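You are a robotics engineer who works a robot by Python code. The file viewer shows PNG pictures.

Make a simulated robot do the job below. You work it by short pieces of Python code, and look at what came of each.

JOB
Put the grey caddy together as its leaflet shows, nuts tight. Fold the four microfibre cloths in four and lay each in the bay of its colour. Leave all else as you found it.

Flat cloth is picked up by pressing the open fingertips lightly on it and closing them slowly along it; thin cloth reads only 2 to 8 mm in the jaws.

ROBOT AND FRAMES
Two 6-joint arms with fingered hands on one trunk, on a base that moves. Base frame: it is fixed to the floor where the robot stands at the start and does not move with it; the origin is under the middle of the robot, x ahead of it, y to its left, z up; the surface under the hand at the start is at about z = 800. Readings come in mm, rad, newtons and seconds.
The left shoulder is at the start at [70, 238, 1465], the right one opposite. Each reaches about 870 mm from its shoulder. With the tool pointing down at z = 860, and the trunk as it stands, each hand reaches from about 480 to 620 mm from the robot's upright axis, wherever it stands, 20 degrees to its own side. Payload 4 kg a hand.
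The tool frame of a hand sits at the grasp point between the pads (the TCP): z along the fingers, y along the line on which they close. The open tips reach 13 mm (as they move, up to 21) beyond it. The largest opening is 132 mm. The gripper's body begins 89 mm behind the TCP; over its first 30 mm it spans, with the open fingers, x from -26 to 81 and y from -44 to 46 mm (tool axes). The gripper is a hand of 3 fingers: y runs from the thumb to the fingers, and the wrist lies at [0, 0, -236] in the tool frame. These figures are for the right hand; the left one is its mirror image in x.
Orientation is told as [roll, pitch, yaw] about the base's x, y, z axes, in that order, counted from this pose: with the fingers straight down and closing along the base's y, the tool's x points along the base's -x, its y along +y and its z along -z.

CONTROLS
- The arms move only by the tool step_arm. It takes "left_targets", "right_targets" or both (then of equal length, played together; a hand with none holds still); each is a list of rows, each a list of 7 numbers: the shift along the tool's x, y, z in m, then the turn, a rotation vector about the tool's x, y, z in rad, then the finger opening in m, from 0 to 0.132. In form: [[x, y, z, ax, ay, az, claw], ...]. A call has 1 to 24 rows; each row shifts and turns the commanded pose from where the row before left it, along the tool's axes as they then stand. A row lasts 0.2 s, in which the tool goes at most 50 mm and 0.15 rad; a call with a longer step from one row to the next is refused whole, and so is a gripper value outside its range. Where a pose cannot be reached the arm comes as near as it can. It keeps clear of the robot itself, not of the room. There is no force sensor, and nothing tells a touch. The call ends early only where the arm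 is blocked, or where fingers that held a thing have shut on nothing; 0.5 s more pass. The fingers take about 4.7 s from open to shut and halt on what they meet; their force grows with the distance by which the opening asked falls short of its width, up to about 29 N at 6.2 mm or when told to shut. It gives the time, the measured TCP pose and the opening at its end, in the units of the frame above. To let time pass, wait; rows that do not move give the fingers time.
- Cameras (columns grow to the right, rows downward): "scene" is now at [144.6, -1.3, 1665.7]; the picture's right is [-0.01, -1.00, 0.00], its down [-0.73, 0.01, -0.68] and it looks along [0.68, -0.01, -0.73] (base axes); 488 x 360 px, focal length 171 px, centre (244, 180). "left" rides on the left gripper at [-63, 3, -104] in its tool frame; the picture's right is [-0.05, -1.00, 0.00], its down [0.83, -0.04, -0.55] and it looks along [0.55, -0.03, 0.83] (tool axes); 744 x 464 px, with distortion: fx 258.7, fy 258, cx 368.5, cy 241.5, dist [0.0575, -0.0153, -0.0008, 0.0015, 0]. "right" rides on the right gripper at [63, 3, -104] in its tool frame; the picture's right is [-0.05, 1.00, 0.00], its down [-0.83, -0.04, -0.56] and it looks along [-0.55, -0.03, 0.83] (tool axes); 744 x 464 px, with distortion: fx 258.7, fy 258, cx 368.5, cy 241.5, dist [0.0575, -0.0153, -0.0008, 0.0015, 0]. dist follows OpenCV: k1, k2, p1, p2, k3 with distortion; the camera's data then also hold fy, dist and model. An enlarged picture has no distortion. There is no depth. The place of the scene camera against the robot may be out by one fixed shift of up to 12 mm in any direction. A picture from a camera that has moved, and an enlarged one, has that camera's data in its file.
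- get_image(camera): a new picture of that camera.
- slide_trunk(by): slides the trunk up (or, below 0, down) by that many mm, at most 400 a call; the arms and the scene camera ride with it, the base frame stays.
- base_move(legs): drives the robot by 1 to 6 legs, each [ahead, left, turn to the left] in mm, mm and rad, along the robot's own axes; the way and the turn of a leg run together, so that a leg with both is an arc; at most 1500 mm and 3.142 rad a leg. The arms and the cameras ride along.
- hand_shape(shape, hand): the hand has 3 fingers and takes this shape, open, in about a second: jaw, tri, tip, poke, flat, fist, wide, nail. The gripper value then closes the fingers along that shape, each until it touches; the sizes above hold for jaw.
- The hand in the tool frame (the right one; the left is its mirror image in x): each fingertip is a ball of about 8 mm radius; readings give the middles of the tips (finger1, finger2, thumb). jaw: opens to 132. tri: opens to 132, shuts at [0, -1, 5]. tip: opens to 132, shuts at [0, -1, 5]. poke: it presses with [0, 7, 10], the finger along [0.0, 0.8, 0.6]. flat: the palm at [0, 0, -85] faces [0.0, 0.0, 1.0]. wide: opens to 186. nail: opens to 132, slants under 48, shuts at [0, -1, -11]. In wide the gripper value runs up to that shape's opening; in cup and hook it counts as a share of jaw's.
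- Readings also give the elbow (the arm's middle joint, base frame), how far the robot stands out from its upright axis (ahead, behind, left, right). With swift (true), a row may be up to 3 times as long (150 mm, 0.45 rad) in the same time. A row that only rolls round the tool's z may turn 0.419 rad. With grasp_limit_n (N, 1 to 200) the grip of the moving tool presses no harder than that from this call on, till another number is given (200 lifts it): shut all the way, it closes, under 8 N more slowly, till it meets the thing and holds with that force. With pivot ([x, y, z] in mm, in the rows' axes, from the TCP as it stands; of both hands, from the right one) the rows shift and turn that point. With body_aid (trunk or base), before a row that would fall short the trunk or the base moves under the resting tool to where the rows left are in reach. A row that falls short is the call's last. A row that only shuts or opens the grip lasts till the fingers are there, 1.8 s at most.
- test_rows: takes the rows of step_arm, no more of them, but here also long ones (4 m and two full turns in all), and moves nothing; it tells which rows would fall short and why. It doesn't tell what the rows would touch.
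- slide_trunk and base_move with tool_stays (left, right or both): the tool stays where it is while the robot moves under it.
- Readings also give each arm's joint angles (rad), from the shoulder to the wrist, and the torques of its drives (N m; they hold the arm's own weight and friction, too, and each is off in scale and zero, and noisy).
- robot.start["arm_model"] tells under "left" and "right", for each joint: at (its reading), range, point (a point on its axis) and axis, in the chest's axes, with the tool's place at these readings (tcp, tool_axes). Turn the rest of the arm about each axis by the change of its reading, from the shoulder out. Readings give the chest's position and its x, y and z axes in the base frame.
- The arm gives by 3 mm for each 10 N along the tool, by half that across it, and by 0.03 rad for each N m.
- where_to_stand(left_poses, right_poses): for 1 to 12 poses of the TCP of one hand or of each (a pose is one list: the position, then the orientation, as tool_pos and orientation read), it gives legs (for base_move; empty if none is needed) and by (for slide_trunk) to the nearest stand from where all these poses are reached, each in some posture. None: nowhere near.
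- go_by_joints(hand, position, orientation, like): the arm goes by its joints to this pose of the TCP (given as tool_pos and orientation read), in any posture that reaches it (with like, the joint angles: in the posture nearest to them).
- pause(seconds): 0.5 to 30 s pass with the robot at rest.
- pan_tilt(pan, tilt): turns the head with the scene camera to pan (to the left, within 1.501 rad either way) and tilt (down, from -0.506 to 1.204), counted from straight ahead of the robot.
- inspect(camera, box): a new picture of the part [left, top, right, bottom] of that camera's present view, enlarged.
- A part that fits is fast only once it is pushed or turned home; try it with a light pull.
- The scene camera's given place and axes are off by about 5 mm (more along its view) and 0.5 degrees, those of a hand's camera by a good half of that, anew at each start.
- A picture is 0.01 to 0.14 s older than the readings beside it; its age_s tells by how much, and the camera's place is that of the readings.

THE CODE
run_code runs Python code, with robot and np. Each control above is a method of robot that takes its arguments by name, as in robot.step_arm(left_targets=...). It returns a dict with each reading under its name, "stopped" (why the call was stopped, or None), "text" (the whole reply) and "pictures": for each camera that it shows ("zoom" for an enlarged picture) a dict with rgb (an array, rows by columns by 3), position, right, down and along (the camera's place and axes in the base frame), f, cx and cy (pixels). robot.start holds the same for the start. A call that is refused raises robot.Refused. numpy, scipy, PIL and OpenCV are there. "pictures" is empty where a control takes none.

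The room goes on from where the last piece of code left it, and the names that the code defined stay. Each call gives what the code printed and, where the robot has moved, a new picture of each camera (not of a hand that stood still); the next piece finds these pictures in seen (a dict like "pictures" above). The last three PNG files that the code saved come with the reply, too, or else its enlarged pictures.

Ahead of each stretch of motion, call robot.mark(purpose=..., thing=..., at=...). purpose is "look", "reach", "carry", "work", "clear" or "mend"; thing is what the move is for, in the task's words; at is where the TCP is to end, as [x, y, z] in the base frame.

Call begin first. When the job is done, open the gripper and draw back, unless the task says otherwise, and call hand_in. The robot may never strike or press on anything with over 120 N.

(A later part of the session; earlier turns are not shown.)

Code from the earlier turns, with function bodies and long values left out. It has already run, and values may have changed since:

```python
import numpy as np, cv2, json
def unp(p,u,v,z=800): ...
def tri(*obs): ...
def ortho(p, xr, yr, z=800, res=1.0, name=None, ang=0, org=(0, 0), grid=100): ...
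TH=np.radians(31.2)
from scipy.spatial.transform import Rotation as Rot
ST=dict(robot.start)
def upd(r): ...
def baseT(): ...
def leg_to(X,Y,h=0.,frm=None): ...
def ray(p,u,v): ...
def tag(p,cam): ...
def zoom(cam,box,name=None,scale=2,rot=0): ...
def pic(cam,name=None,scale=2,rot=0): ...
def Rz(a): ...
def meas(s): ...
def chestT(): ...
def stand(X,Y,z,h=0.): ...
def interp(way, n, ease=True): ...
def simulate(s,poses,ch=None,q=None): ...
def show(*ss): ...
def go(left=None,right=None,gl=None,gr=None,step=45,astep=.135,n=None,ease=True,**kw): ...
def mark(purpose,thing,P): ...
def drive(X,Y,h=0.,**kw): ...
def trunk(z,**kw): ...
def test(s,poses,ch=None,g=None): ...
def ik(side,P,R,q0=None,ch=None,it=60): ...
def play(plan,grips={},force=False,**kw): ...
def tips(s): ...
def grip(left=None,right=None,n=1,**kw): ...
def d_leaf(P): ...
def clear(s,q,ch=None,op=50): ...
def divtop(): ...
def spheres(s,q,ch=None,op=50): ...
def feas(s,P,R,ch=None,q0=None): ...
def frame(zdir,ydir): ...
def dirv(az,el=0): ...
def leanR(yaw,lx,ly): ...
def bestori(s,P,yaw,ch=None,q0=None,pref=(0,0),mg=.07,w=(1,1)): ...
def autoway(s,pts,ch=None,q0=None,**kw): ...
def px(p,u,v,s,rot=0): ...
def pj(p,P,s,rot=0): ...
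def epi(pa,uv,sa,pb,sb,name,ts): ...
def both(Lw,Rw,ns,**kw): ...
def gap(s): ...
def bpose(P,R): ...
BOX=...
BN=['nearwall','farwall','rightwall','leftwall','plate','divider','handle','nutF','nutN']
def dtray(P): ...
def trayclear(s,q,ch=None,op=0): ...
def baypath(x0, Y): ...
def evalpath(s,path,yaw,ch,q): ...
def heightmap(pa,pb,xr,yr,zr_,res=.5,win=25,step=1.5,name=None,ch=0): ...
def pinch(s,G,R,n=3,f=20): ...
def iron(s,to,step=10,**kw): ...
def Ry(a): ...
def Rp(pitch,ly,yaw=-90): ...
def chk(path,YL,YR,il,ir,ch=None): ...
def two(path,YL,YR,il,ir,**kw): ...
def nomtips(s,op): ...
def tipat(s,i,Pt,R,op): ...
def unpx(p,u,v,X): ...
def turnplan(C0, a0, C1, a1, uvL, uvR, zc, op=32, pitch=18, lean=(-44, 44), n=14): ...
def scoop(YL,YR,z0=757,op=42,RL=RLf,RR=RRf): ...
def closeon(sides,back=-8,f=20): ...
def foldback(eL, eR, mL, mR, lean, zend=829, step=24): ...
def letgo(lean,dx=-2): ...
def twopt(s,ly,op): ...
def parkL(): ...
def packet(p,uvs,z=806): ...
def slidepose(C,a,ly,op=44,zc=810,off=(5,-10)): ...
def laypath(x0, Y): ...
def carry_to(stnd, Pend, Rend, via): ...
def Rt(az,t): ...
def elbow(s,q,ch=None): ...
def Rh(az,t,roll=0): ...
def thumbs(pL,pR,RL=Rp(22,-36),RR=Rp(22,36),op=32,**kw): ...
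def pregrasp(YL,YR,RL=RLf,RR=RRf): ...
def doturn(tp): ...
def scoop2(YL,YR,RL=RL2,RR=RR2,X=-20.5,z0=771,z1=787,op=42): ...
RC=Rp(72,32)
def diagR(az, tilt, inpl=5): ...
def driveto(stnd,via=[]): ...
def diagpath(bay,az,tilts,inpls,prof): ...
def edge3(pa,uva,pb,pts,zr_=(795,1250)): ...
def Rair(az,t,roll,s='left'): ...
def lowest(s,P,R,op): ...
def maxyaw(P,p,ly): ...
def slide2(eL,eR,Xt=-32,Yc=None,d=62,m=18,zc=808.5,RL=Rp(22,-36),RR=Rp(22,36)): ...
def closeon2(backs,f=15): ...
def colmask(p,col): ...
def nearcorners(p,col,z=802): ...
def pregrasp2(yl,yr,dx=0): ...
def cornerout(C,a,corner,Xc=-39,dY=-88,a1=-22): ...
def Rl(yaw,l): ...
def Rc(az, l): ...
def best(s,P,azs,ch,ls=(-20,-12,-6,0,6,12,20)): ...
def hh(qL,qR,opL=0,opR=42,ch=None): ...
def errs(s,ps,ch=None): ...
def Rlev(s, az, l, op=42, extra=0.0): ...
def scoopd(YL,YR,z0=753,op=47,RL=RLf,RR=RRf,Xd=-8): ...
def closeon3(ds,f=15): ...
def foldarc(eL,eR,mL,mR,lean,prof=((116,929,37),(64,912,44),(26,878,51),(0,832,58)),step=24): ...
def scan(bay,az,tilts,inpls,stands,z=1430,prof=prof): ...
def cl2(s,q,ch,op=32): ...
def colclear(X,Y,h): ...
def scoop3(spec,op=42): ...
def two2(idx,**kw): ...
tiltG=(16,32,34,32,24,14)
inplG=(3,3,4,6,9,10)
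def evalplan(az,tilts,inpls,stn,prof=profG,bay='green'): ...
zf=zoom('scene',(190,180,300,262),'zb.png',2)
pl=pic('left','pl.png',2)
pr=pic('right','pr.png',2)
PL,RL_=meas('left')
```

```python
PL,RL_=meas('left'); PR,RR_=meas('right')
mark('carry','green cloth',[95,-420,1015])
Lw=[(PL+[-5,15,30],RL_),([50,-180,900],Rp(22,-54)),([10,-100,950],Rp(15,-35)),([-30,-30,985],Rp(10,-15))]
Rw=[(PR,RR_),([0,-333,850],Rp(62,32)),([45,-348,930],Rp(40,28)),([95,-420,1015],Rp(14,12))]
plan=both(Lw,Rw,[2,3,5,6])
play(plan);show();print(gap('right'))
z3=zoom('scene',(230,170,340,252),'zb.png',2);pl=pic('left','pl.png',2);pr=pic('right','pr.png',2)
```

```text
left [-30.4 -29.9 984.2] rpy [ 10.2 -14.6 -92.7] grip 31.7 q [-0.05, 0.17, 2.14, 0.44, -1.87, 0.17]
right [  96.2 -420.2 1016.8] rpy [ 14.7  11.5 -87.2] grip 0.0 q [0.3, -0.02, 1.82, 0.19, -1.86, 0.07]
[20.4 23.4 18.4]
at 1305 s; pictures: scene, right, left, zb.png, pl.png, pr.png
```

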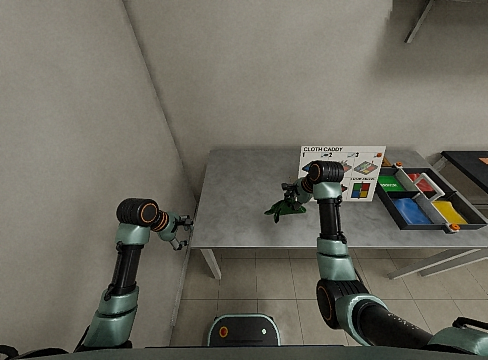

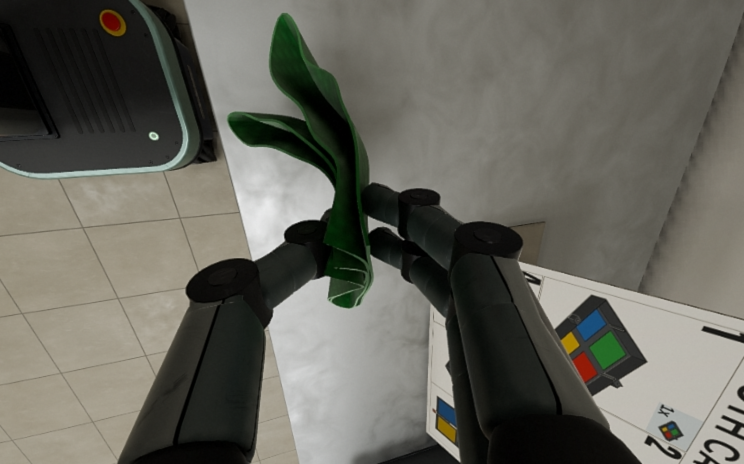

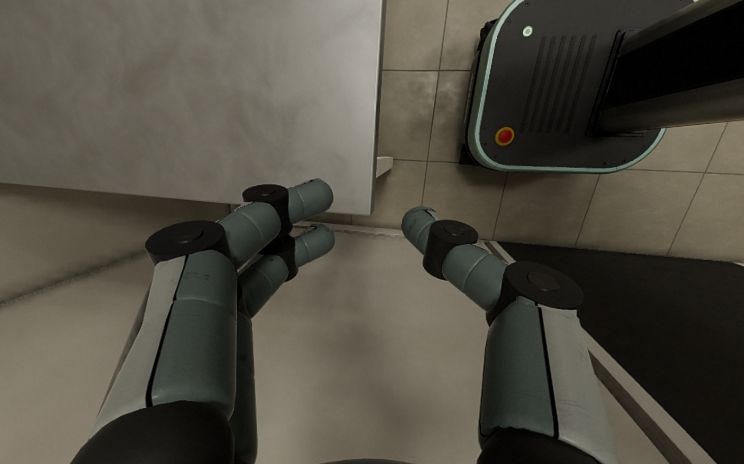

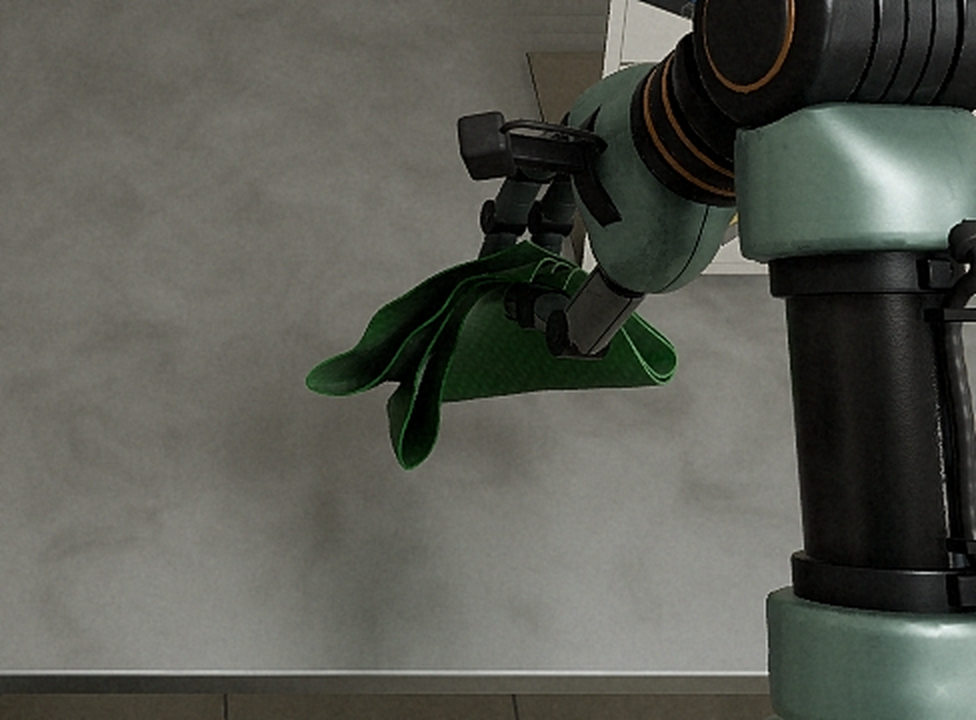

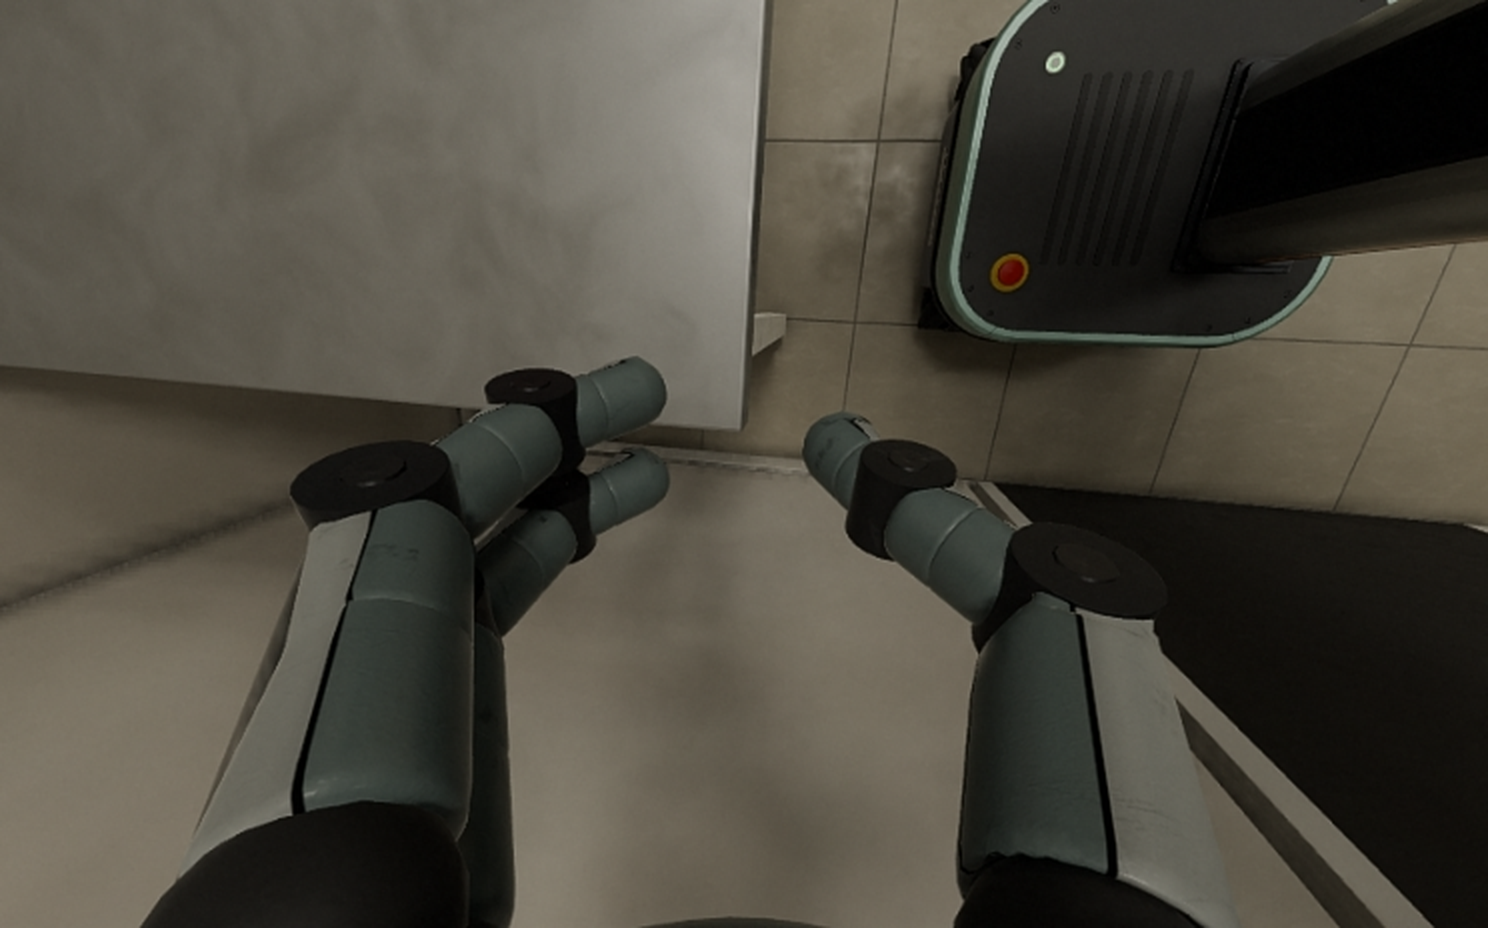

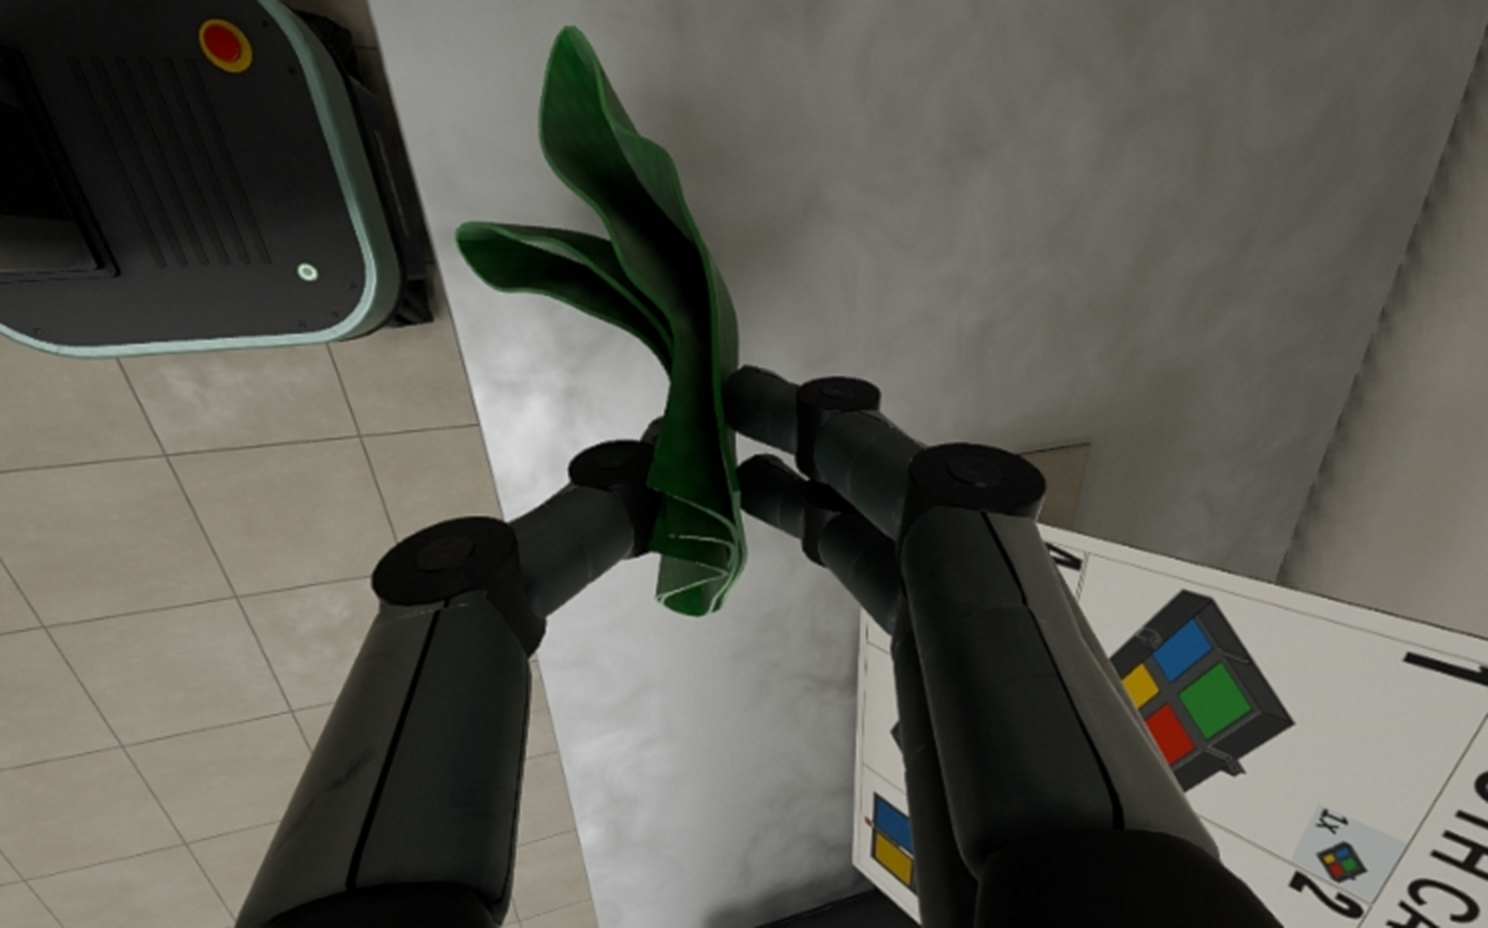

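```python
P0,R0=meas('right')
for n,o in dict(topleaf=(px(z3,307,382,2),px(pr,570,28,2)),botleaf=(px(z3,410,468,2),px(pr,458,235,2)),right=(px(z3,676,365,2),px(pr,692,613,2)),corner=(px(z3,527,242,2),px(pr,737,492,2))).items():
    X,e=tri(*o);print(n,(X-P0).round(),e,(R0.T@(X-P0)).round())
stG=(-250,-940,1450,33)
print(evalplan(-45,tiltG,inplG,stG))
```

```text
topleaf [-21.  97. -61.] [0.9, 0.9] [ 84. -36.  73.]
botleaf [-60.  52. -72.] [1.9, 1.9] [ 39. -76.  64.]
right [ -5. -89. -71.] [1.1, 1.1] [-101.  -22.   48.]
corner [-5.  6. 30.] [0.0, 0.0] [ 12.   3. -28.]
(0.36, [0.4, 0.37, 0.36, 0.43, 0.59, 0.75], (10, 'plate', 'finger'), 63)
at 1305 s; pictures: none, as the robot has not moved
```

```python
chG=stand(*stG[:3],np.radians(stG[3]))
PT=np.array([296,-1078,1068.]);RT=diagR(-45,10,8)
print(feas('right',PT,RT,chG))
Mh=Rz(np.radians(stG[3]));Pb=Mh.T@(PT-[stG[0],stG[1],0]);Rb=Mh.T@RT;print(Pb)
Pn,Rn=bpose(Pb-[0,0,50],Rb);print(Pn)
w=interp([meas('right'),(np.array([50,-540,1018.]),diagR(-40,0,8)),(Pn,Rn)],12);r=simulate('right',w);print(r[:2],r[2][-1].round(2))
qc=r[2][-1];qL=np.array(ST['left_joint angles'])
via=(-400,-785,np.radians(12));fin=(stG[0],stG[1],np.radians(stG[3]))
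def arc(frm,to,t):
    a,b,w=leg_to(*to,frm=frm);a*=t;b*=t;w*=t
    V=np.eye(2) if abs(w)<1e-4 else np.array([[np.sin(w),-(1-np.cos(w))],[1-np.cos(w),np.sin(w)]])/w
    d=Rz(frm[2])[:2,:2]@V@[a,b];return frm[0]+d[0],frm[1]+d[1],frm[2]+w
for frm,to in((baseT(),via),(via,fin)):
    for t in np.linspace(0,1,5):
        X,Y,h=arc(frm,to,t);ch=stand(X,Y,1450,h);M=Rz(h);P=M@Pb+[X,Y,0];R=M@Rb
        cs=[P+R@np.array(v) for v in((84,-36,73),(39,-76,64),(-101,-22,48),(-20,-10,160))]
        print(round(X),round(Y),round(np.degrees(h)),P.round(),clear('right',qc,ch,0),'|',clear('left',qL,ch),'| cloth leaf',round(min(d_leaf(c) for c in cs)),'tray',round(min(dtray(c)[0] for c in cs)))
```

```text
(-0.009927482772011997, array([-0.5,  1.6,  0. ,  2. ,  1.5, -1. ,  1.7]))
[ 382.8 -413.1 1068. ]
[ -55.7 -655.2 1018. ]
(628.8513311720059, -0.020000000000000018) [ 2.2 -0.4  0.   0.5 -2.5 -1.5 -0.1]
-439 -243 0 [ -56. -655. 1068.] leaflet 744 (upper) wall 641 (fore0) | leaflet 567 (finger) wall 676 (finger) | cloth leaf 293 tray 414
-440 -379 3 [ -36. -771. 1068.] leaflet 724 (fore285) wall 643 (fore0) | leaflet 485 (finger) wall 689 (finger) | cloth leaf 278 tray 300
-434 -515 6 [  -9. -885. 1068.] leaflet 714 (fore285) wall 639 (fore0) | leaflet 413 (finger) wall 695 (finger) | cloth leaf 259 tray 190
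-420 -650 9 [  23. -998. 1068.] leaflet 704 (upper) wall 630 (fore0) | leaflet 358 (finger) wall 695 (finger) | cloth leaf 234 tray 96
-400 -785 12 [   60. -1110.  1068.] leaflet 688 (upper) wall 614 (fore0) | leaflet 328 (finger) wall 690 (finger) | cloth leaf 221 tray 64
-400 -785 12 [   60. -1110.  1068.] leaflet 688 (upper) wall 614 (fore0) | leaflet 328 (finger) wall 690 (finger) | cloth leaf 221 tray 64
-368 -829 17 [  120. -1110.  1068.] leaflet 666 (upper) wall 590 (cam) | leaflet 323 (finger) wall 687 (finger) | cloth leaf 177 tray 62
-332 -869 22 [  180. -1105.  1068.] leaflet 635 (upper) wall 559 (cam) | leaflet 318 (finger) wall 683 (finger) | cloth leaf 133 tray 87
-293 -907 28 [  238. -1094.  1068.] leaflet 600 (upper) wall 527 (cam) | leaflet 313 (finger) wall 678 (finger) | cloth leaf 88 tray 63
-250 -940 33 [  296. -1078.  1068.] leaflet 563 (upper) wall 497 (cam) | leaflet 307 (finger) wall 672 (finger) | cloth leaf 43 tray 43
at 1305 s; pictures: none, as the robot has not moved
```

```python
q0=[.3,.5,0,1.5,.7,-1.8,1.2]
for zc in(1450,1500,1540):
  for stn in((-250,-940,33),(-260,-900,35),(-240,-880,35)):
    e=evalplan(-45,tiltG,(8,8,8,8,9,10),(stn[0],stn[1],zc,stn[2]));ch=stand(stn[0],stn[1],zc,np.radians(stn[2]))
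    o=[]
    for z in(1040,1060):
        for az,t,i in((-45,10,8),(-45,0,8),(-45,-8,8),(-45,0,16)):
            o.append(round(feas('right',np.array([300,-1075,z]),diagR(az,t,i),ch,q0)[0],2))
    print(zc,stn,e[1],e[2:],o)
```

```text
1450 (-250, -940, 33) [0.55, 0.49, 0.44, 0.46, 0.59, 0.75] ((10, 'plate', 'finger'), 73) [0.59, 0.48, 0.41, -0.01, 0.55, 0.44, 0.37, -0.22]
1450 (-260, -900, 35) [0.65, 0.55, 0.45, 0.46, 0.57, 0.62] ((10, 'plate', 'finger'), 73) [-0.29, -0.3, -0.22, -0.6, -0.37, -0.37, -0.33, -0.68]
1450 (-240, -880, 35) [0.47, 0.62, 0.5, 0.49, 0.63, 0.73] ((10, 'plate', 'finger'), 73) [-0.5, -0.55, -0.43, -0.78, -0.57, -0.55, -0.45, -0.88]
1500 (-250, -940, 33) [0.59, 0.53, 0.49, 0.34, 0.13, 0.21] ((10, 'plate', 'finger'), 73) [0.66, 0.58, 0.49, 0.48, 0.65, 0.53, 0.47, 0.45]
1500 (-260, -900, 35) [0.72, 0.56, 0.49, -0.16] (None, None) [0.4, 0.39, 0.43, -0.26, -0.03, -0.02, 0.35, -0.45]
1500 (-240, -880, 35) [0.58, 0.6, 0.51, 0.24, -0.02] (None, None) [-0.29, -0.24, -0.03, -0.66, -0.29, -0.35, -0.29, -0.7]
1540 (-250, -940, 33) [0.64, 0.58, 0.33, -0.28] (None, None) [0.65, 0.61, 0.55, 0.53, 0.65, 0.59, 0.52, 0.51]
1540 (-260, -900, 35) [0.73, 0.59, -0.13] (None, None) [0.53, 0.5, 0.5, 0.31, 0.47, 0.45, 0.47, 0.2]
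1540 (-240, -880, 35) [0.66, 0.61, 0.28, -0.35] (None, None) [0.34, 0.32, 0.34, 0.04, 0.19, 0.19, 0.27, -0.93]
at 1305 s; pictures: none, as the robot has not moved
```

```python
stG=(-250,-970,1450,33);inplG=(8,8,8,8,9,10)
print(evalplan(-45,tiltG,inplG,stG))
chG=stand(*stG[:3],np.radians(stG[3]))
PT=np.array([305,-1078,1055.]);RT=diagR(-45,8,8)
m,qq=feas('right',PT,RT,chG,q0);print(m,qq.round(2))
Mh=Rz(np.radians(stG[3]));Pb=Mh.T@(PT-[stG[0],stG[1],0]);Rb=Mh.T@RT;print(Pb)
Pn,Rn=bpose(Pb-[0,0,50],Rb);print(Pn)
w=interp([meas('right'),(np.array([55,-530,1012.]),diagR(-40,-3,9)),(Pn,Rn)],14);r=simulate('right',w);print(r[:2]);print(np.round(r[2],2))
print(test('right',w,g=0))
```

```text
(0.43, [0.47, 0.47, 0.43, 0.46, 0.59, 0.76], (10, 'plate', 'finger'), 73)
0.5109148713035228 [-0.1  1.   0.   2.   1.1 -1.5  1.7]
[ 406.6 -392.9 1055. ]
[ -31.8 -634.9 1005. ]
(612.9843704582378, -0.020000000000000018)
[[ 2.2 -0.4  0.   0.3  0.6 -2.   1. ]
 [ 2.2 -0.4  0.   0.3  0.3 -2.   0.8]
 [ 2.2 -0.4  0.   0.3 -0.1 -2.   0.6]
 [ 2.2 -0.4  0.   0.3 -0.5 -2.   0.3]
 [ 2.2 -0.4  0.   0.3 -0.9 -2.  -0. ]
 [ 2.2 -0.4  0.   0.3 -1.3 -2.  -0.3]
 [ 2.2 -0.4  0.   0.3 -1.6 -2.  -0.4]
 [ 2.2 -0.4  0.   0.3 -1.9 -2.  -0.5]
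 [ 2.2 -0.4  0.   0.2 -2.1 -1.8 -0.5]
 [ 2.2 -0.4  0.   0.2 -2.2 -1.6 -0.4]
 [ 2.2 -0.4  0.   0.1 -2.4 -1.5 -0.3]
 [ 2.2 -0.4  0.   0.1 -2.5 -1.5 -0.1]
 [ 2.2 -0.4  0.   0.3 -2.5 -1.5 -0. ]
 [ 2.1 -0.4  0.   0.4 -2.5 -1.4  0. ]]
row 2, 3, 4, 5, 6, 7, 8, 9, 10, 11, 12, 13, 14 (row 2: the arm would meet the robot's body; short by 12.0 mm and 0.314 rad; no clear posture reaches the last pose from here; it does with the base 0.0 mm ahead and 300.0 to the left and the trunk moved by -150.0; with body_aid the robot looks for a place from which the rows are in reach)
at 1306 s; pictures: scene
```

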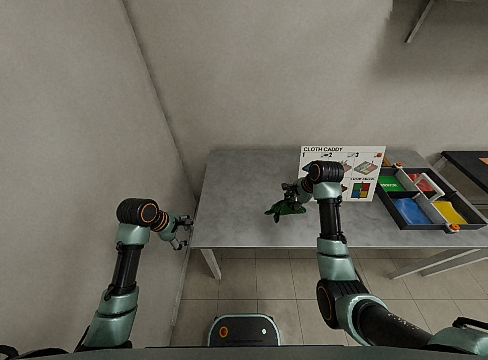

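```python
print(np.round(ST['right_joint angles'],2),chestT())
for P,R in [meas('right')]+w[:4]+[w[-1]]: print(P.round(),np.round(R,2).tolist())
print(np.round(diagR(0,-14,12),2).tolist())
print(ik('right',*meas('right')))
```

```text
[ 0.3 -0.   0.   1.8  0.2 -1.9  0.1] (array([-440.2, -239.3, 1400. ]), array([[ 1. ,  0.2,  0.1],
       [ 0.2, -1. , -0.1],
       [ 0.1,  0.2, -1. ]]))
[  96. -420. 1017.] [[0.19, 0.97, 0.15], [-0.98, 0.2, -0.01], [-0.04, -0.15, 0.99]]
[  94. -427. 1017.] [[0.2, 0.96, 0.19], [-0.97, 0.17, 0.17], [0.13, -0.22, 0.97]]
[  90. -437. 1016.] [[0.22, 0.94, 0.25], [-0.9, 0.1, 0.42], [0.37, -0.32, 0.87]]
[  86. -447. 1016.] [[0.26, 0.92, 0.3], [-0.77, 0.0, 0.63], [0.58, -0.4, 0.71]]
[  82. -458. 1015.] [[0.3, 0.89, 0.34], [-0.59, -0.11, 0.8], [0.75, -0.44, 0.49]]
[ -32. -635. 1005.] [[0.97, 0.21, 0.11], [0.19, -0.97, 0.16], [0.14, -0.14, -0.98]]
[[-0.05, 0.97, 0.24], [0.98, 0.0, 0.21], [0.2, 0.24, -0.95]]
(array([ 2.2, -0.4,  0. ,  0.3,  0.8, -2. ,  1.1]), 328.2043090801432, -0.020000000000000018)
at 1306 s; pictures: none, as the robot has not moved
```

```python
RT=Rot.from_euler('z',TH).as_matrix()
import dis,types,re
def gl(co):
    s={i.argval for i in dis.get_instructions(co) if i.opname=='LOAD_GLOBAL'}
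    for c in co.co_consts:
        if isinstance(c,types.CodeType): s|=gl(c)
    return s
todo=[chestT,meas,baseT,tag,upd,go,play,both,grip,feas,simulate,driveto,drive,trunk,mark,zoom,pic,px,unp,tri,pj,diagR,diagpath,trayclear,clear,cl2,spheres,parkL,show,gap,tips,ortho,edge3,test,interp,stand];seenf=set();names=set()
while todo:
    f=todo.pop()
    if f in seenf: continue
    seenf.add(f)
    for nme in gl(f.__code__):
        v=globals().get(nme)
        if isinstance(v,types.FunctionType) and v.__code__.co_filename.startswith('code'): todo.append(v)
        elif nme in globals() and not isinstance(v,(types.ModuleType,type)): names.add(nme)
print(sorted(names))
print([(f.__name__,f.__code__.co_filename) for f in seenf if int(f.__code__.co_filename[4:])>530])
show();print(chestT(),baseT())
```

```text
['BAY', 'BN', 'BOX', 'CAL', 'GR', 'IDX', 'PIXOFF', 'PK', 'RD', 'RT', 'ST', 'T0', 'TC', 'TH', '_A', 'robot']
[]
left [-30.4 -29.9 984.2] rpy [ 10.2 -14.6 -92.7] grip 31.7 q [-0.05, 0.17, 2.14, 0.44, -1.87, 0.17]
right [  96.2 -420.2 1016.8] rpy [ 14.7  11.5 -87.2] grip 0.0 q [0.3, -0.02, 1.82, 0.19, -1.86, 0.07]
(array([-440.2, -239.3, 1400. ]), array([[ 1., -0.,  0.],
       [ 0.,  1.,  0.],
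       [-0.,  0.,  1.]])) [-439.4 -243.     0. ]
at 1306 s; pictures: none, as the robot has not moved
```

```python
Pcar=np.array([305,-1078,1055.]);Rcar=diagR(-45,8,8)
Pb=Mh.T@(Pcar-[stG[0],stG[1],0]);Rb=Mh.T@Rcar
Pn,Rn=bpose(Pb-[0,0,50],Rb)
w=interp([meas('right'),(np.array([70,-535,1008.]),diagR(-40,-8,10)),(Pn,Rn)],14);r=simulate('right',w);print(r[:2]);print(np.round(r[2],2).tolist())
print(test('right',w,g=0))
qc=r[2][-1];qL=np.array(ST['left_joint angles'])
via=(-410,-770,np.radians(12));fin=(stG[0],stG[1],np.radians(stG[3]))
for frm,to in((baseT(),via),(via,fin)):
    for t in np.linspace(0,1,5):
        X,Y,h=arc(frm,to,t);ch=stand(X,Y,1450,h);M=Rz(h);P=M@Pb+[X,Y,0];R=M@Rb
        cs=[P+R@np.array(v) for v in((84,-36,73),(39,-76,64),(-101,-22,48),(-20,-10,160))]
        print(round(X),round(Y),round(np.degrees(h)),P.round(),clear('right',qc,ch,0),'|',clear('left',qL,ch),'| cloth leaf',round(min(d_leaf(c) for c in cs)),'tray',round(min(dtray(c)[0] for c in cs)))
```

```text
(0.05501699836454407, 0.14426813245951564)
[[0.3, 0.01, 0.0, 1.82, 0.21, -1.85, 0.14], [0.28, 0.05, 0.0, 1.84, 0.22, -1.86, 0.25], [0.27, 0.1, 0.0, 1.85, 0.24, -1.86, 0.36], [0.26, 0.14, 0.0, 1.86, 0.27, -1.86, 0.47], [0.25, 0.19, 0.0, 1.86, 0.29, -1.86, 0.58], [0.24, 0.24, 0.0, 1.86, 0.31, -1.86, 0.69], [0.24, 0.29, 0.0, 1.86, 0.35, -1.86, 0.8], [0.2, 0.37, 0.0, 1.88, 0.45, -1.86, 0.94], [0.16, 0.47, 0.0, 1.91, 0.56, -1.84, 1.09], [0.12, 0.57, 0.0, 1.92, 0.68, -1.81, 1.23], [0.06, 0.68, 0.0, 1.94, 0.8, -1.75, 1.37], [-0.01, 0.81, 0.0, 1.95, 0.93, -1.66, 1.51], [-0.09, 0.95, 0.0, 1.95, 1.07, -1.55, 1.63], [-0.14, 1.04, 0.0, 1.95, 1.15, -1.47, 1.7]]
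None
-439 -243 0 [ -32. -635. 1055.] leaflet 341 (finger) wall 657 (cam) | leaflet 567 (finger) wall 676 (finger) | cloth leaf 265 tray 418
-442 -375 3 [ -15. -745. 1055.] leaflet 326 (finger) wall 640 (cam) | leaflet 489 (finger) wall 691 (finger) | cloth leaf 253 tray 309
-438 -507 6 [   8. -855. 1055.] leaflet 306 (finger) wall 617 (cam) | leaflet 421 (finger) wall 700 (finger) | cloth leaf 236 tray 200
-428 -639 9 [  36. -963. 1055.] leaflet 282 (finger) wall 588 (cam) | leaflet 368 (finger) wall 703 (finger) | cloth leaf 215 tray 97
-410 -770 12 [   69. -1070.  1055.] leaflet 283 (finger) wall 554 (cam) | leaflet 338 (finger) wall 700 (finger) | cloth leaf 194 tray 46
-410 -770 12 [   69. -1070.  1055.] leaflet 283 (finger) wall 554 (cam) | leaflet 338 (finger) wall 700 (finger) | cloth leaf 194 tray 46
-377 -825 17 [  128. -1080.  1055.] leaflet 242 (finger) wall 496 (cam) | leaflet 331 (finger) wall 696 (finger) | cloth leaf 153 tray 55
-339 -877 22 [  187. -1085.  1055.] leaflet 202 (cam) wall 438 (cam) | leaflet 325 (finger) wall 690 (finger) | cloth leaf 111 tray 66
-297 -926 28 [  246. -1084.  1055.] leaflet 165 (cam) wall 379 (cam) | leaflet 316 (finger) wall 682 (finger) | cloth leaf 71 tray 45
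-250 -970 33 [  305. -1078.  1055.] leaflet 135 (finger) wall 322 (cam) | leaflet 307 (finger) wall 672 (finger) | cloth leaf 37 tray 34
at 1306 s; pictures: scene
```

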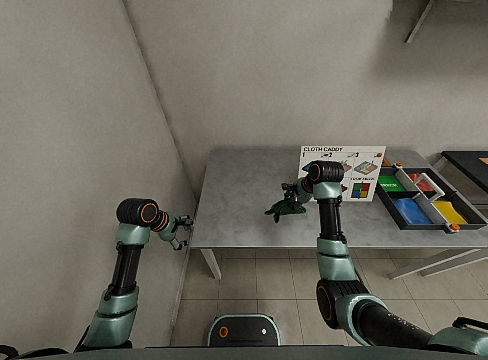

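```python
mark('carry','green cloth',Pcar)
play(dict(right=w));trunk(1450)
driveto(fin,[via]);show();print(gap('right'),chestT()[0])
zs=zoom('scene',(280,130,430,242),'zb.png',2);pr=pic('right','pr.png',2)
```

```text
base [-246.5 -960.5    0.6]
left [ -18.8 -558.4 1033.8] rpy [ 10.2 -14.5 -59. ] grip 31.7 q [-0.05, 0.17, 2.13, 0.45, -1.87, 0.17]
right [  315.  -1061.2  1054.2] rpy [  -8.3    7.7 -135.2] grip 0.0 q [-0.16, 1.06, 1.96, 1.16, -1.46, 1.71]
[21.8 23.4 19. ] [-243.2 -961.4 1449.4]
at 1317 s; pictures: scene, right, left, zb.png, pr.png
```

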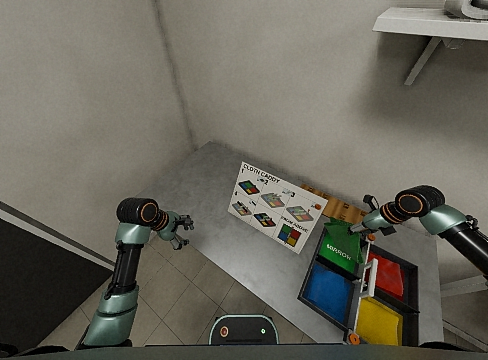

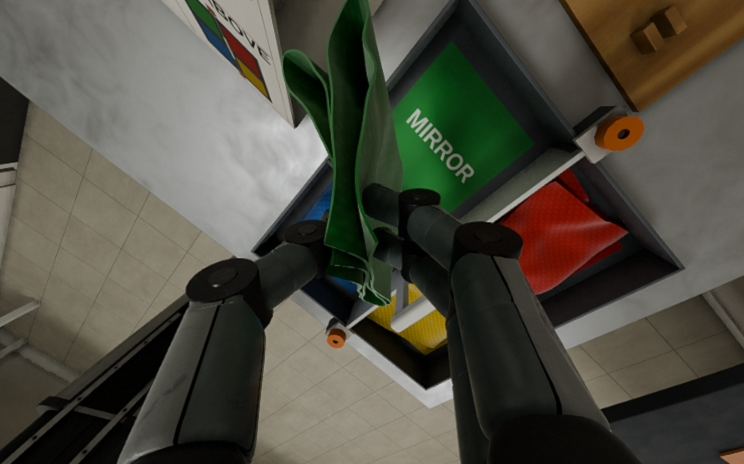

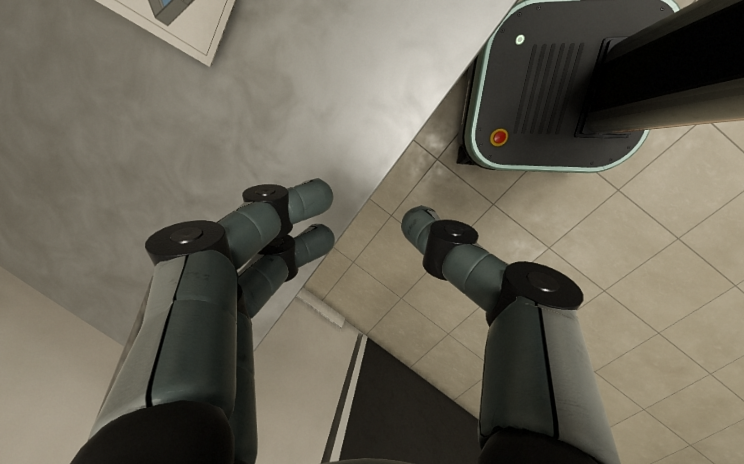

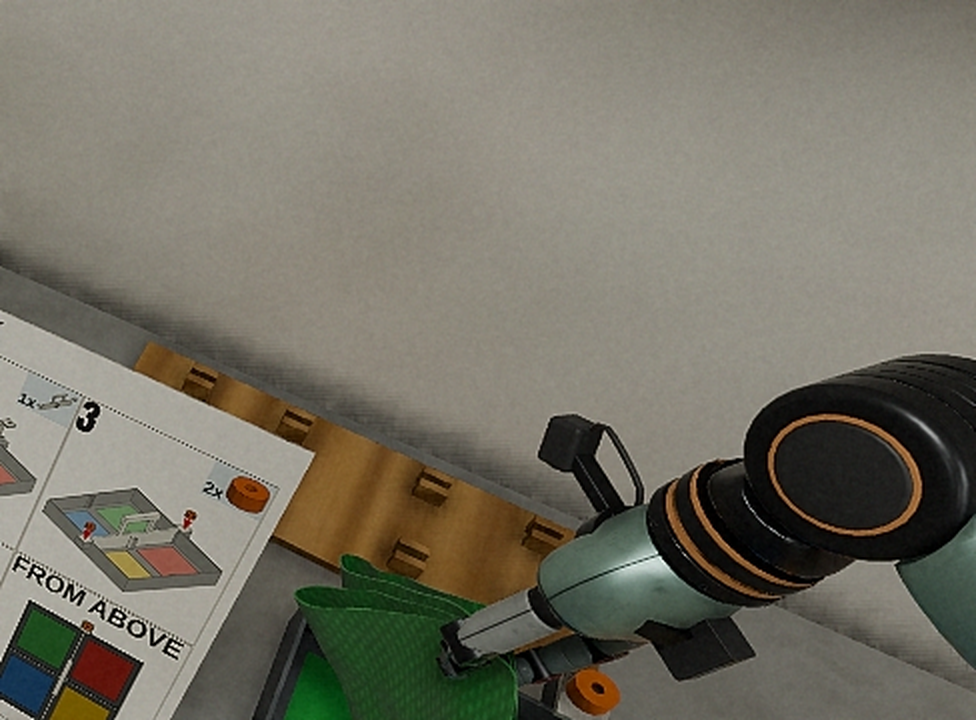

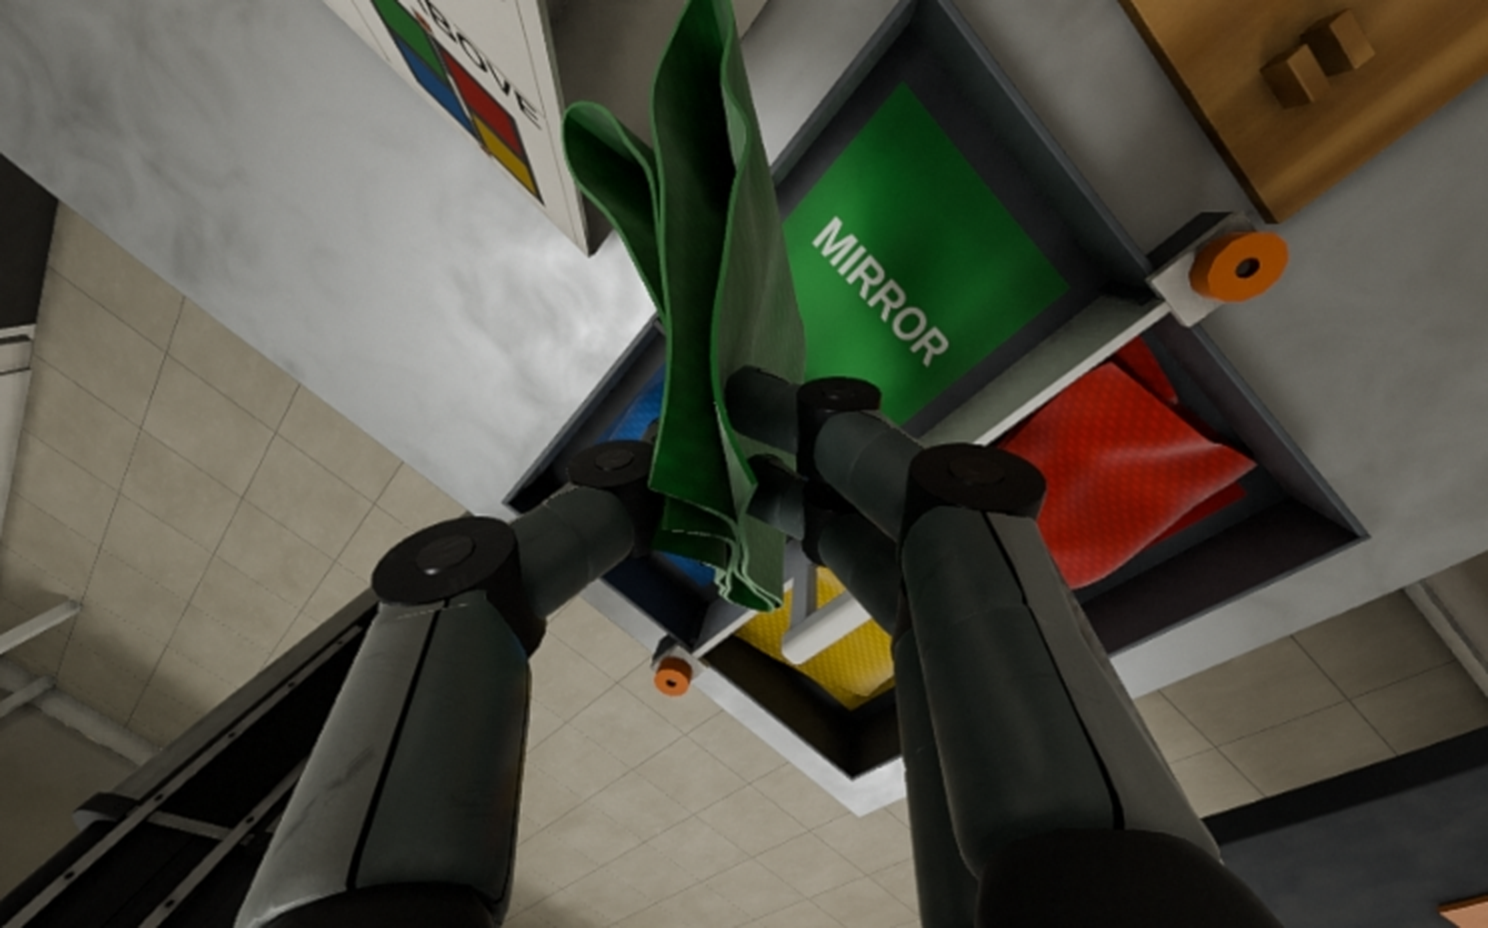

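```python
zs=zoom('scene',(300,205,400,280),'zb.png',2)
from PIL import Image,ImageDraw
def overlay(p,name,segs,s=2,pts=()):
    im=Image.fromarray(p['rgb']).resize((p['rgb'].shape[1]*s,p['rgb'].shape[0]*s),Image.BICUBIC);d=ImageDraw.Draw(im)
    for S_,col in segs:
        Q=np.concatenate([np.linspace(S_[i],S_[i+1],12) for i in range(len(S_)-1)]);d.line([tuple(x) for x in pj(p,Q,s)],fill=col,width=1)
    for Q in pts:
        x,y=pj(p,np.array([Q]),s)[0];d.ellipse([x-3,y-3,x+3,y+3],outline=(255,0,255))
    im.save(name)
sq=lambda z:np.array([[268,-1005,z],[450,-1005,z],[450,-1187,z],[268,-1187,z],[268,-1005,z]],float)
overlay(zs,'zb.png',[(sq(854),(255,255,0)),(sq(804.5),(0,255,255))]);overlay(pr,'pr.png',[(sq(854),(255,255,0)),(sq(804.5),(0,255,255))])
print(unp(*px(pr,905,84,2),805),unp(*px(pr,1069,287,2),805))
```

```text
[  432.  -1024.1   805. ] [  432.6 -1170.4   805. ]
at 1317 s; pictures: zb.png, pr.png
```

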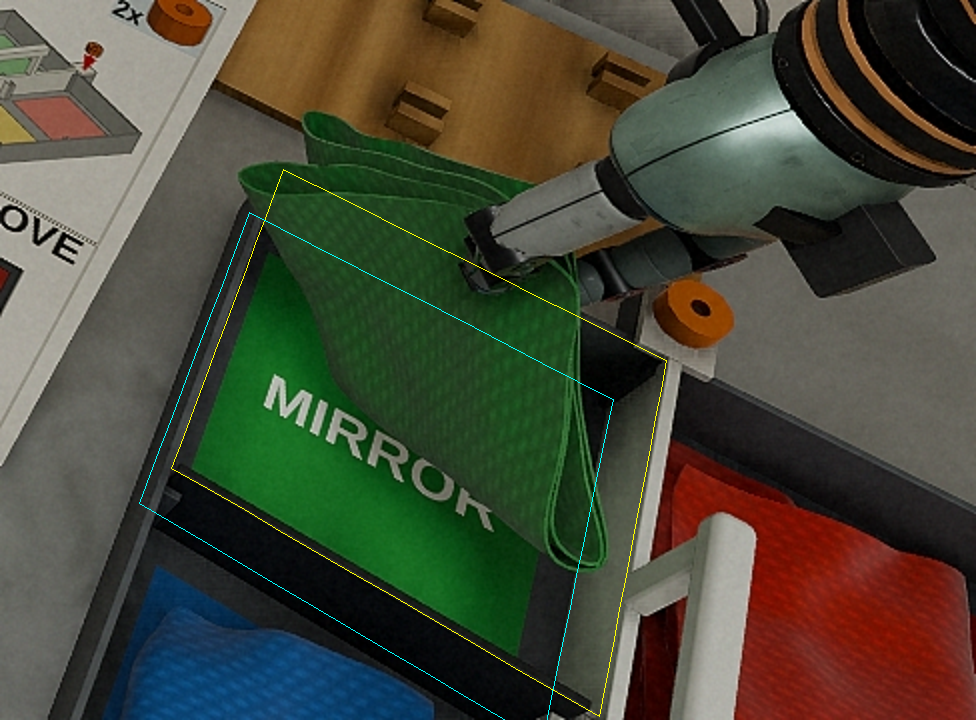

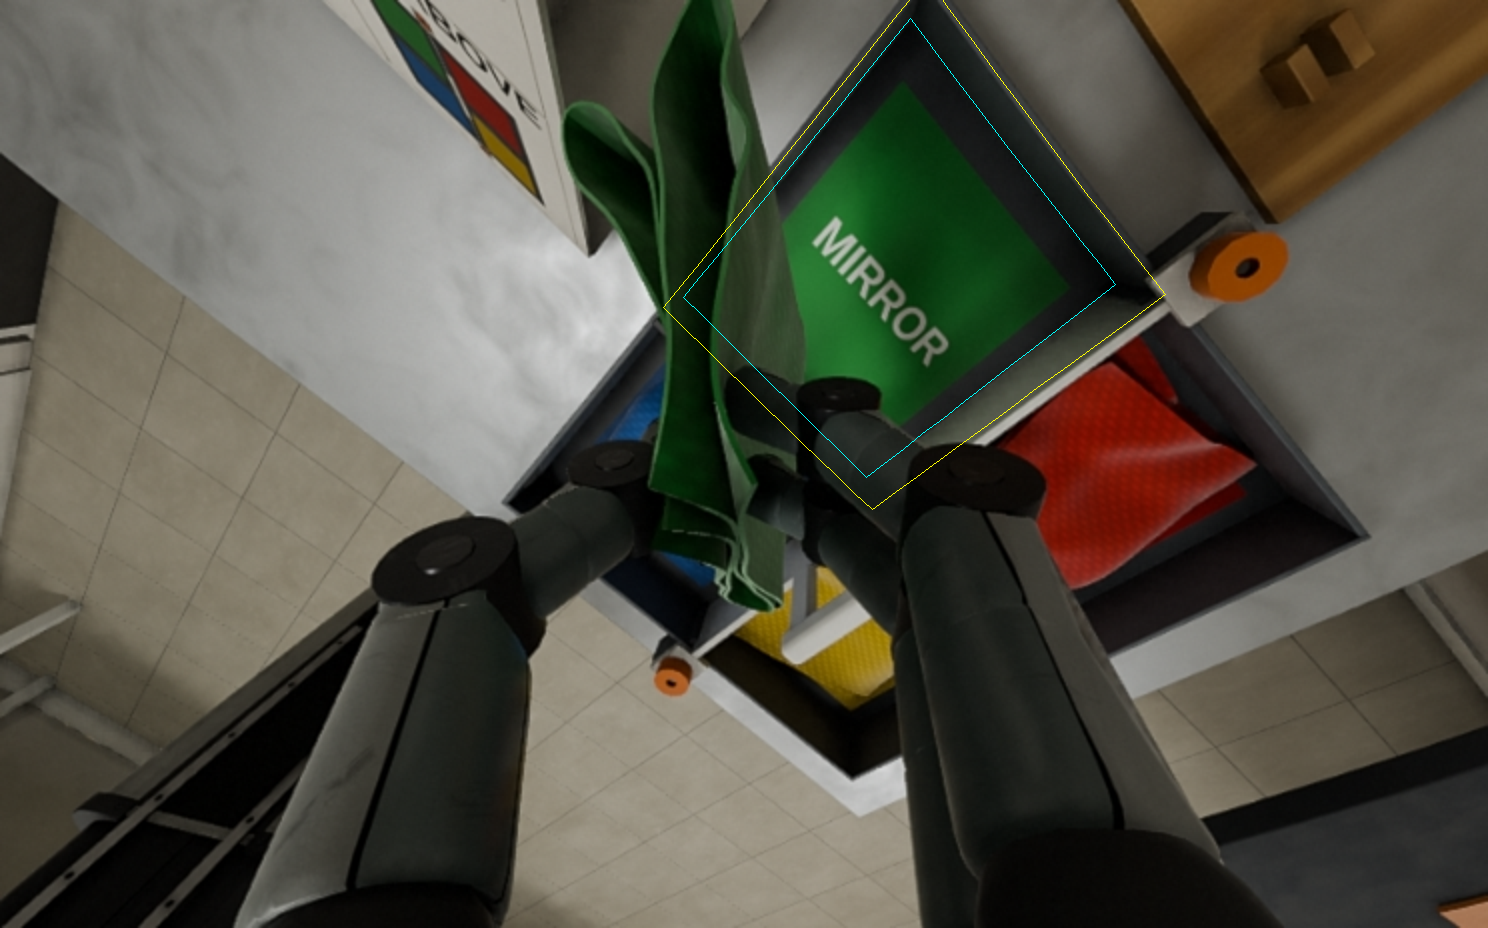

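```python
P0,R0=meas('right');cG=np.array([359,-1096,805.]);uG=dirv(-45);vG=dirv(45)
def rep(n,X,e=None): d=X-cG;d0=X-P0;print(n,X.round(),'u,v,h',round(d@uG),round(d@vG),round(d[2]),'| from TCP',round(d0@uG),round(d0@vG),round(d0[2]),e)
rep('tcp',P0)
rep('botleaf',*tri(px(zs,240,177,2),px(pr,575,110,2)))
rep('right',*tri(px(zs,585,567,2),px(pr,765,608,2)))
rep('tip',*edge3(zs,(335,385),pr,[(775,170),(795,280),(804,340),(803,380)]))
o,d=ray(*px(zs,335,385,2))
for z in(880,895,910,925):
    X=o+d*(z-o[2])/d[2];rep('tip@',X,(round(np.linalg.norm(X-P0)),pj(pr,np.array([X]),2).round()))
```

```text
tcp [  315. -1061.  1054.] u,v,h -56 -6 249 | from TCP 0 0 0 None
botleaf [ 333. -970.  992.] u,v,h -108 71 187 | from TCP -52 77 -62 [1.0, 1.0]
right [  249. -1124.   992.] u,v,h -58 -98 187 | from TCP -3 -91 -62 [3.8, 3.8]
tip [  332. -1051.   882.] u,v,h -50 13 77 | from TCP 5 19 -173 0.1
tip@ [  333. -1052.   880.] u,v,h -50 13 75 | from TCP 6 20 -174 (175, array([[798., 285.]]))
tip@ [  324. -1048.   895.] u,v,h -58 9 90 | from TCP -3 15 -159 (160, array([[778., 298.]]))
tip@ [  315. -1045.   910.] u,v,h -67 5 105 | from TCP -12 11 -144 (145, array([[756., 312.]]))
tip@ [  306. -1042.   925.] u,v,h -76 1 120 | from TCP -20 7 -129 (131, array([[733., 326.]]))
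at 1317 s; pictures: none, as the robot has not moved
```

```python
def lp(u,v,h,t,i): return (cG+uG*u+vG*v+[0,0,h],diagR(-45,t,i))
q=np.array(ST['right_joint angles'])
for spec in[(-68,-5,185,22,6),(-60,-5,156,32,6),(-22,-4,139,34,6),(8,-3,117,32,6),(31,-2,85,24,6),(48,-2,45,14,6),(48,-2,45,10,6),(48,0,45,8,4),(46,0,45,8,4),(50,0,47,8,4),(54,0,59,8,4),(64,0,79,8,4),(68,0,107,8,4),(54,0,155,8,4)]:
    P,R=lp(*spec);m,q=feas('right',P,R,None,q);print(spec,round(m,2),trayclear('right',q,None,0),trayclear('right',q,None,20),clear('right',q,None,20))
print(BOX,BN)
```

```text
(-68, -5, 185, 22, 6) 0.5 (99, 'handle', 'finger') (95, 'handle', 'finger') leaflet 83 (cam) wall 300 (cam)
(-60, -5, 156, 32, 6) 0.47 (70, 'handle', 'finger') (66, 'handle', 'finger') leaflet 95 (finger) wall 271 (fore0)
(-22, -4, 139, 34, 6) 0.43 (48, 'handle', 'finger') (47, 'handle', 'finger') leaflet 117 (finger) wall 239 (fore0)
(8, -3, 117, 32, 6) 0.44 (49, 'handle', 'finger') (51, 'handle', 'finger') leaflet 139 (finger) wall 222 (fore0)
(31, -2, 85, 24, 6) 0.55 (41, 'plate', 'finger') (36, 'plate', 'finger') leaflet 154 (finger) wall 225 (fore0)
(48, -2, 45, 14, 6) 0.71 (14, 'plate', 'finger') (11, 'nutF', 'finger') leaflet 165 (finger) wall 227 (cam)
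(48, -2, 45, 10, 6) 0.73 (17, 'plate', 'finger') (12, 'plate', 'finger') leaflet 162 (finger) wall 232 (cam)
(48, 0, 45, 8, 4) 0.71 (19, 'plate', 'finger') (14, 'plate', 'finger') leaflet 159 (finger) wall 231 (cam)
(46, 0, 45, 8, 4) 0.71 (21, 'plate', 'finger') (16, 'plate', 'finger') leaflet 158 (finger) wall 233 (cam)
(50, 0, 47, 8, 4) 0.71 (18, 'plate', 'finger') (13, 'plate', 'finger') leaflet 161 (finger) wall 230 (cam)
(54, 0, 59, 8, 4) 0.68 (20, 'plate', 'finger') (15, 'plate', 'finger') leaflet 162 (finger) wall 227 (cam)
(64, 0, 79, 8, 4) 0.64 (28, 'nutF', 'finger') (22, 'nutF', 'finger') leaflet 168 (finger) wall 220 (cam)
(68, 0, 107, 8, 4) 0.59 (46, 'plate', 'finger') (38, 'nutF', 'finger') leaflet 168 (finger) wall 217 (cam)
(54, 0, 155, 8, 4) 0.51 (60, 'handle', 'finger') (62, 'handle', 'finger') leaflet 152 (cam) wall 227 (cam)
[((-188, -188, 800), (-185, 188, 854)), ((185, -188, 800), (188, 188, 854)), ((-188, -188, 800), (188, -185, 854)), ((-188, 185, 800), (188, 188, 854)), ((-220, -3, 800), (220, 3, 860)), ((-2, -185, 800), (2, 185, 868)), ((-72, -8, 860), (72, 8, 942)), ((190, -18, 854), (225, 18, 876)), ((-225, -18, 854), (-190, 18, 876))] ['nearwall', 'farwall', 'rightwall', 'leftwall', 'plate', 'divider', 'handle', 'nutF', 'nutN']
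at 1317 s; pictures: none, as the robot has not moved
```

```python
mark('carry','green cloth into the green bay',lp(48,0,45,8,4)[0])
go(right=[lp(-60,-5,200,20,6),lp(-58,-5,162,32,6)],step=22);show()
zs=zoom('scene',(300,215,400,290),'zb.png',2);pr=pic('right','pr.png',2)
overlay(zs,'zb.png',[(sq(804.5),(0,255,255))],pts=[cG-uG*97])
```

```text
left [ -20.5 -557.9 1033.8] rpy [ 10.2 -14.6 -59. ] grip 31.7 q [-0.05, 0.17, 2.13, 0.45, -1.87, 0.17]
right [  313.3 -1057.7   967.8] rpy [ -32.     5.2 -138.1] grip 0.0 q [-0.0, 0.79, 1.42, 1.36, -1.53, 1.26]
at 1319 s; pictures: scene, right, pr.png, zb.png
```

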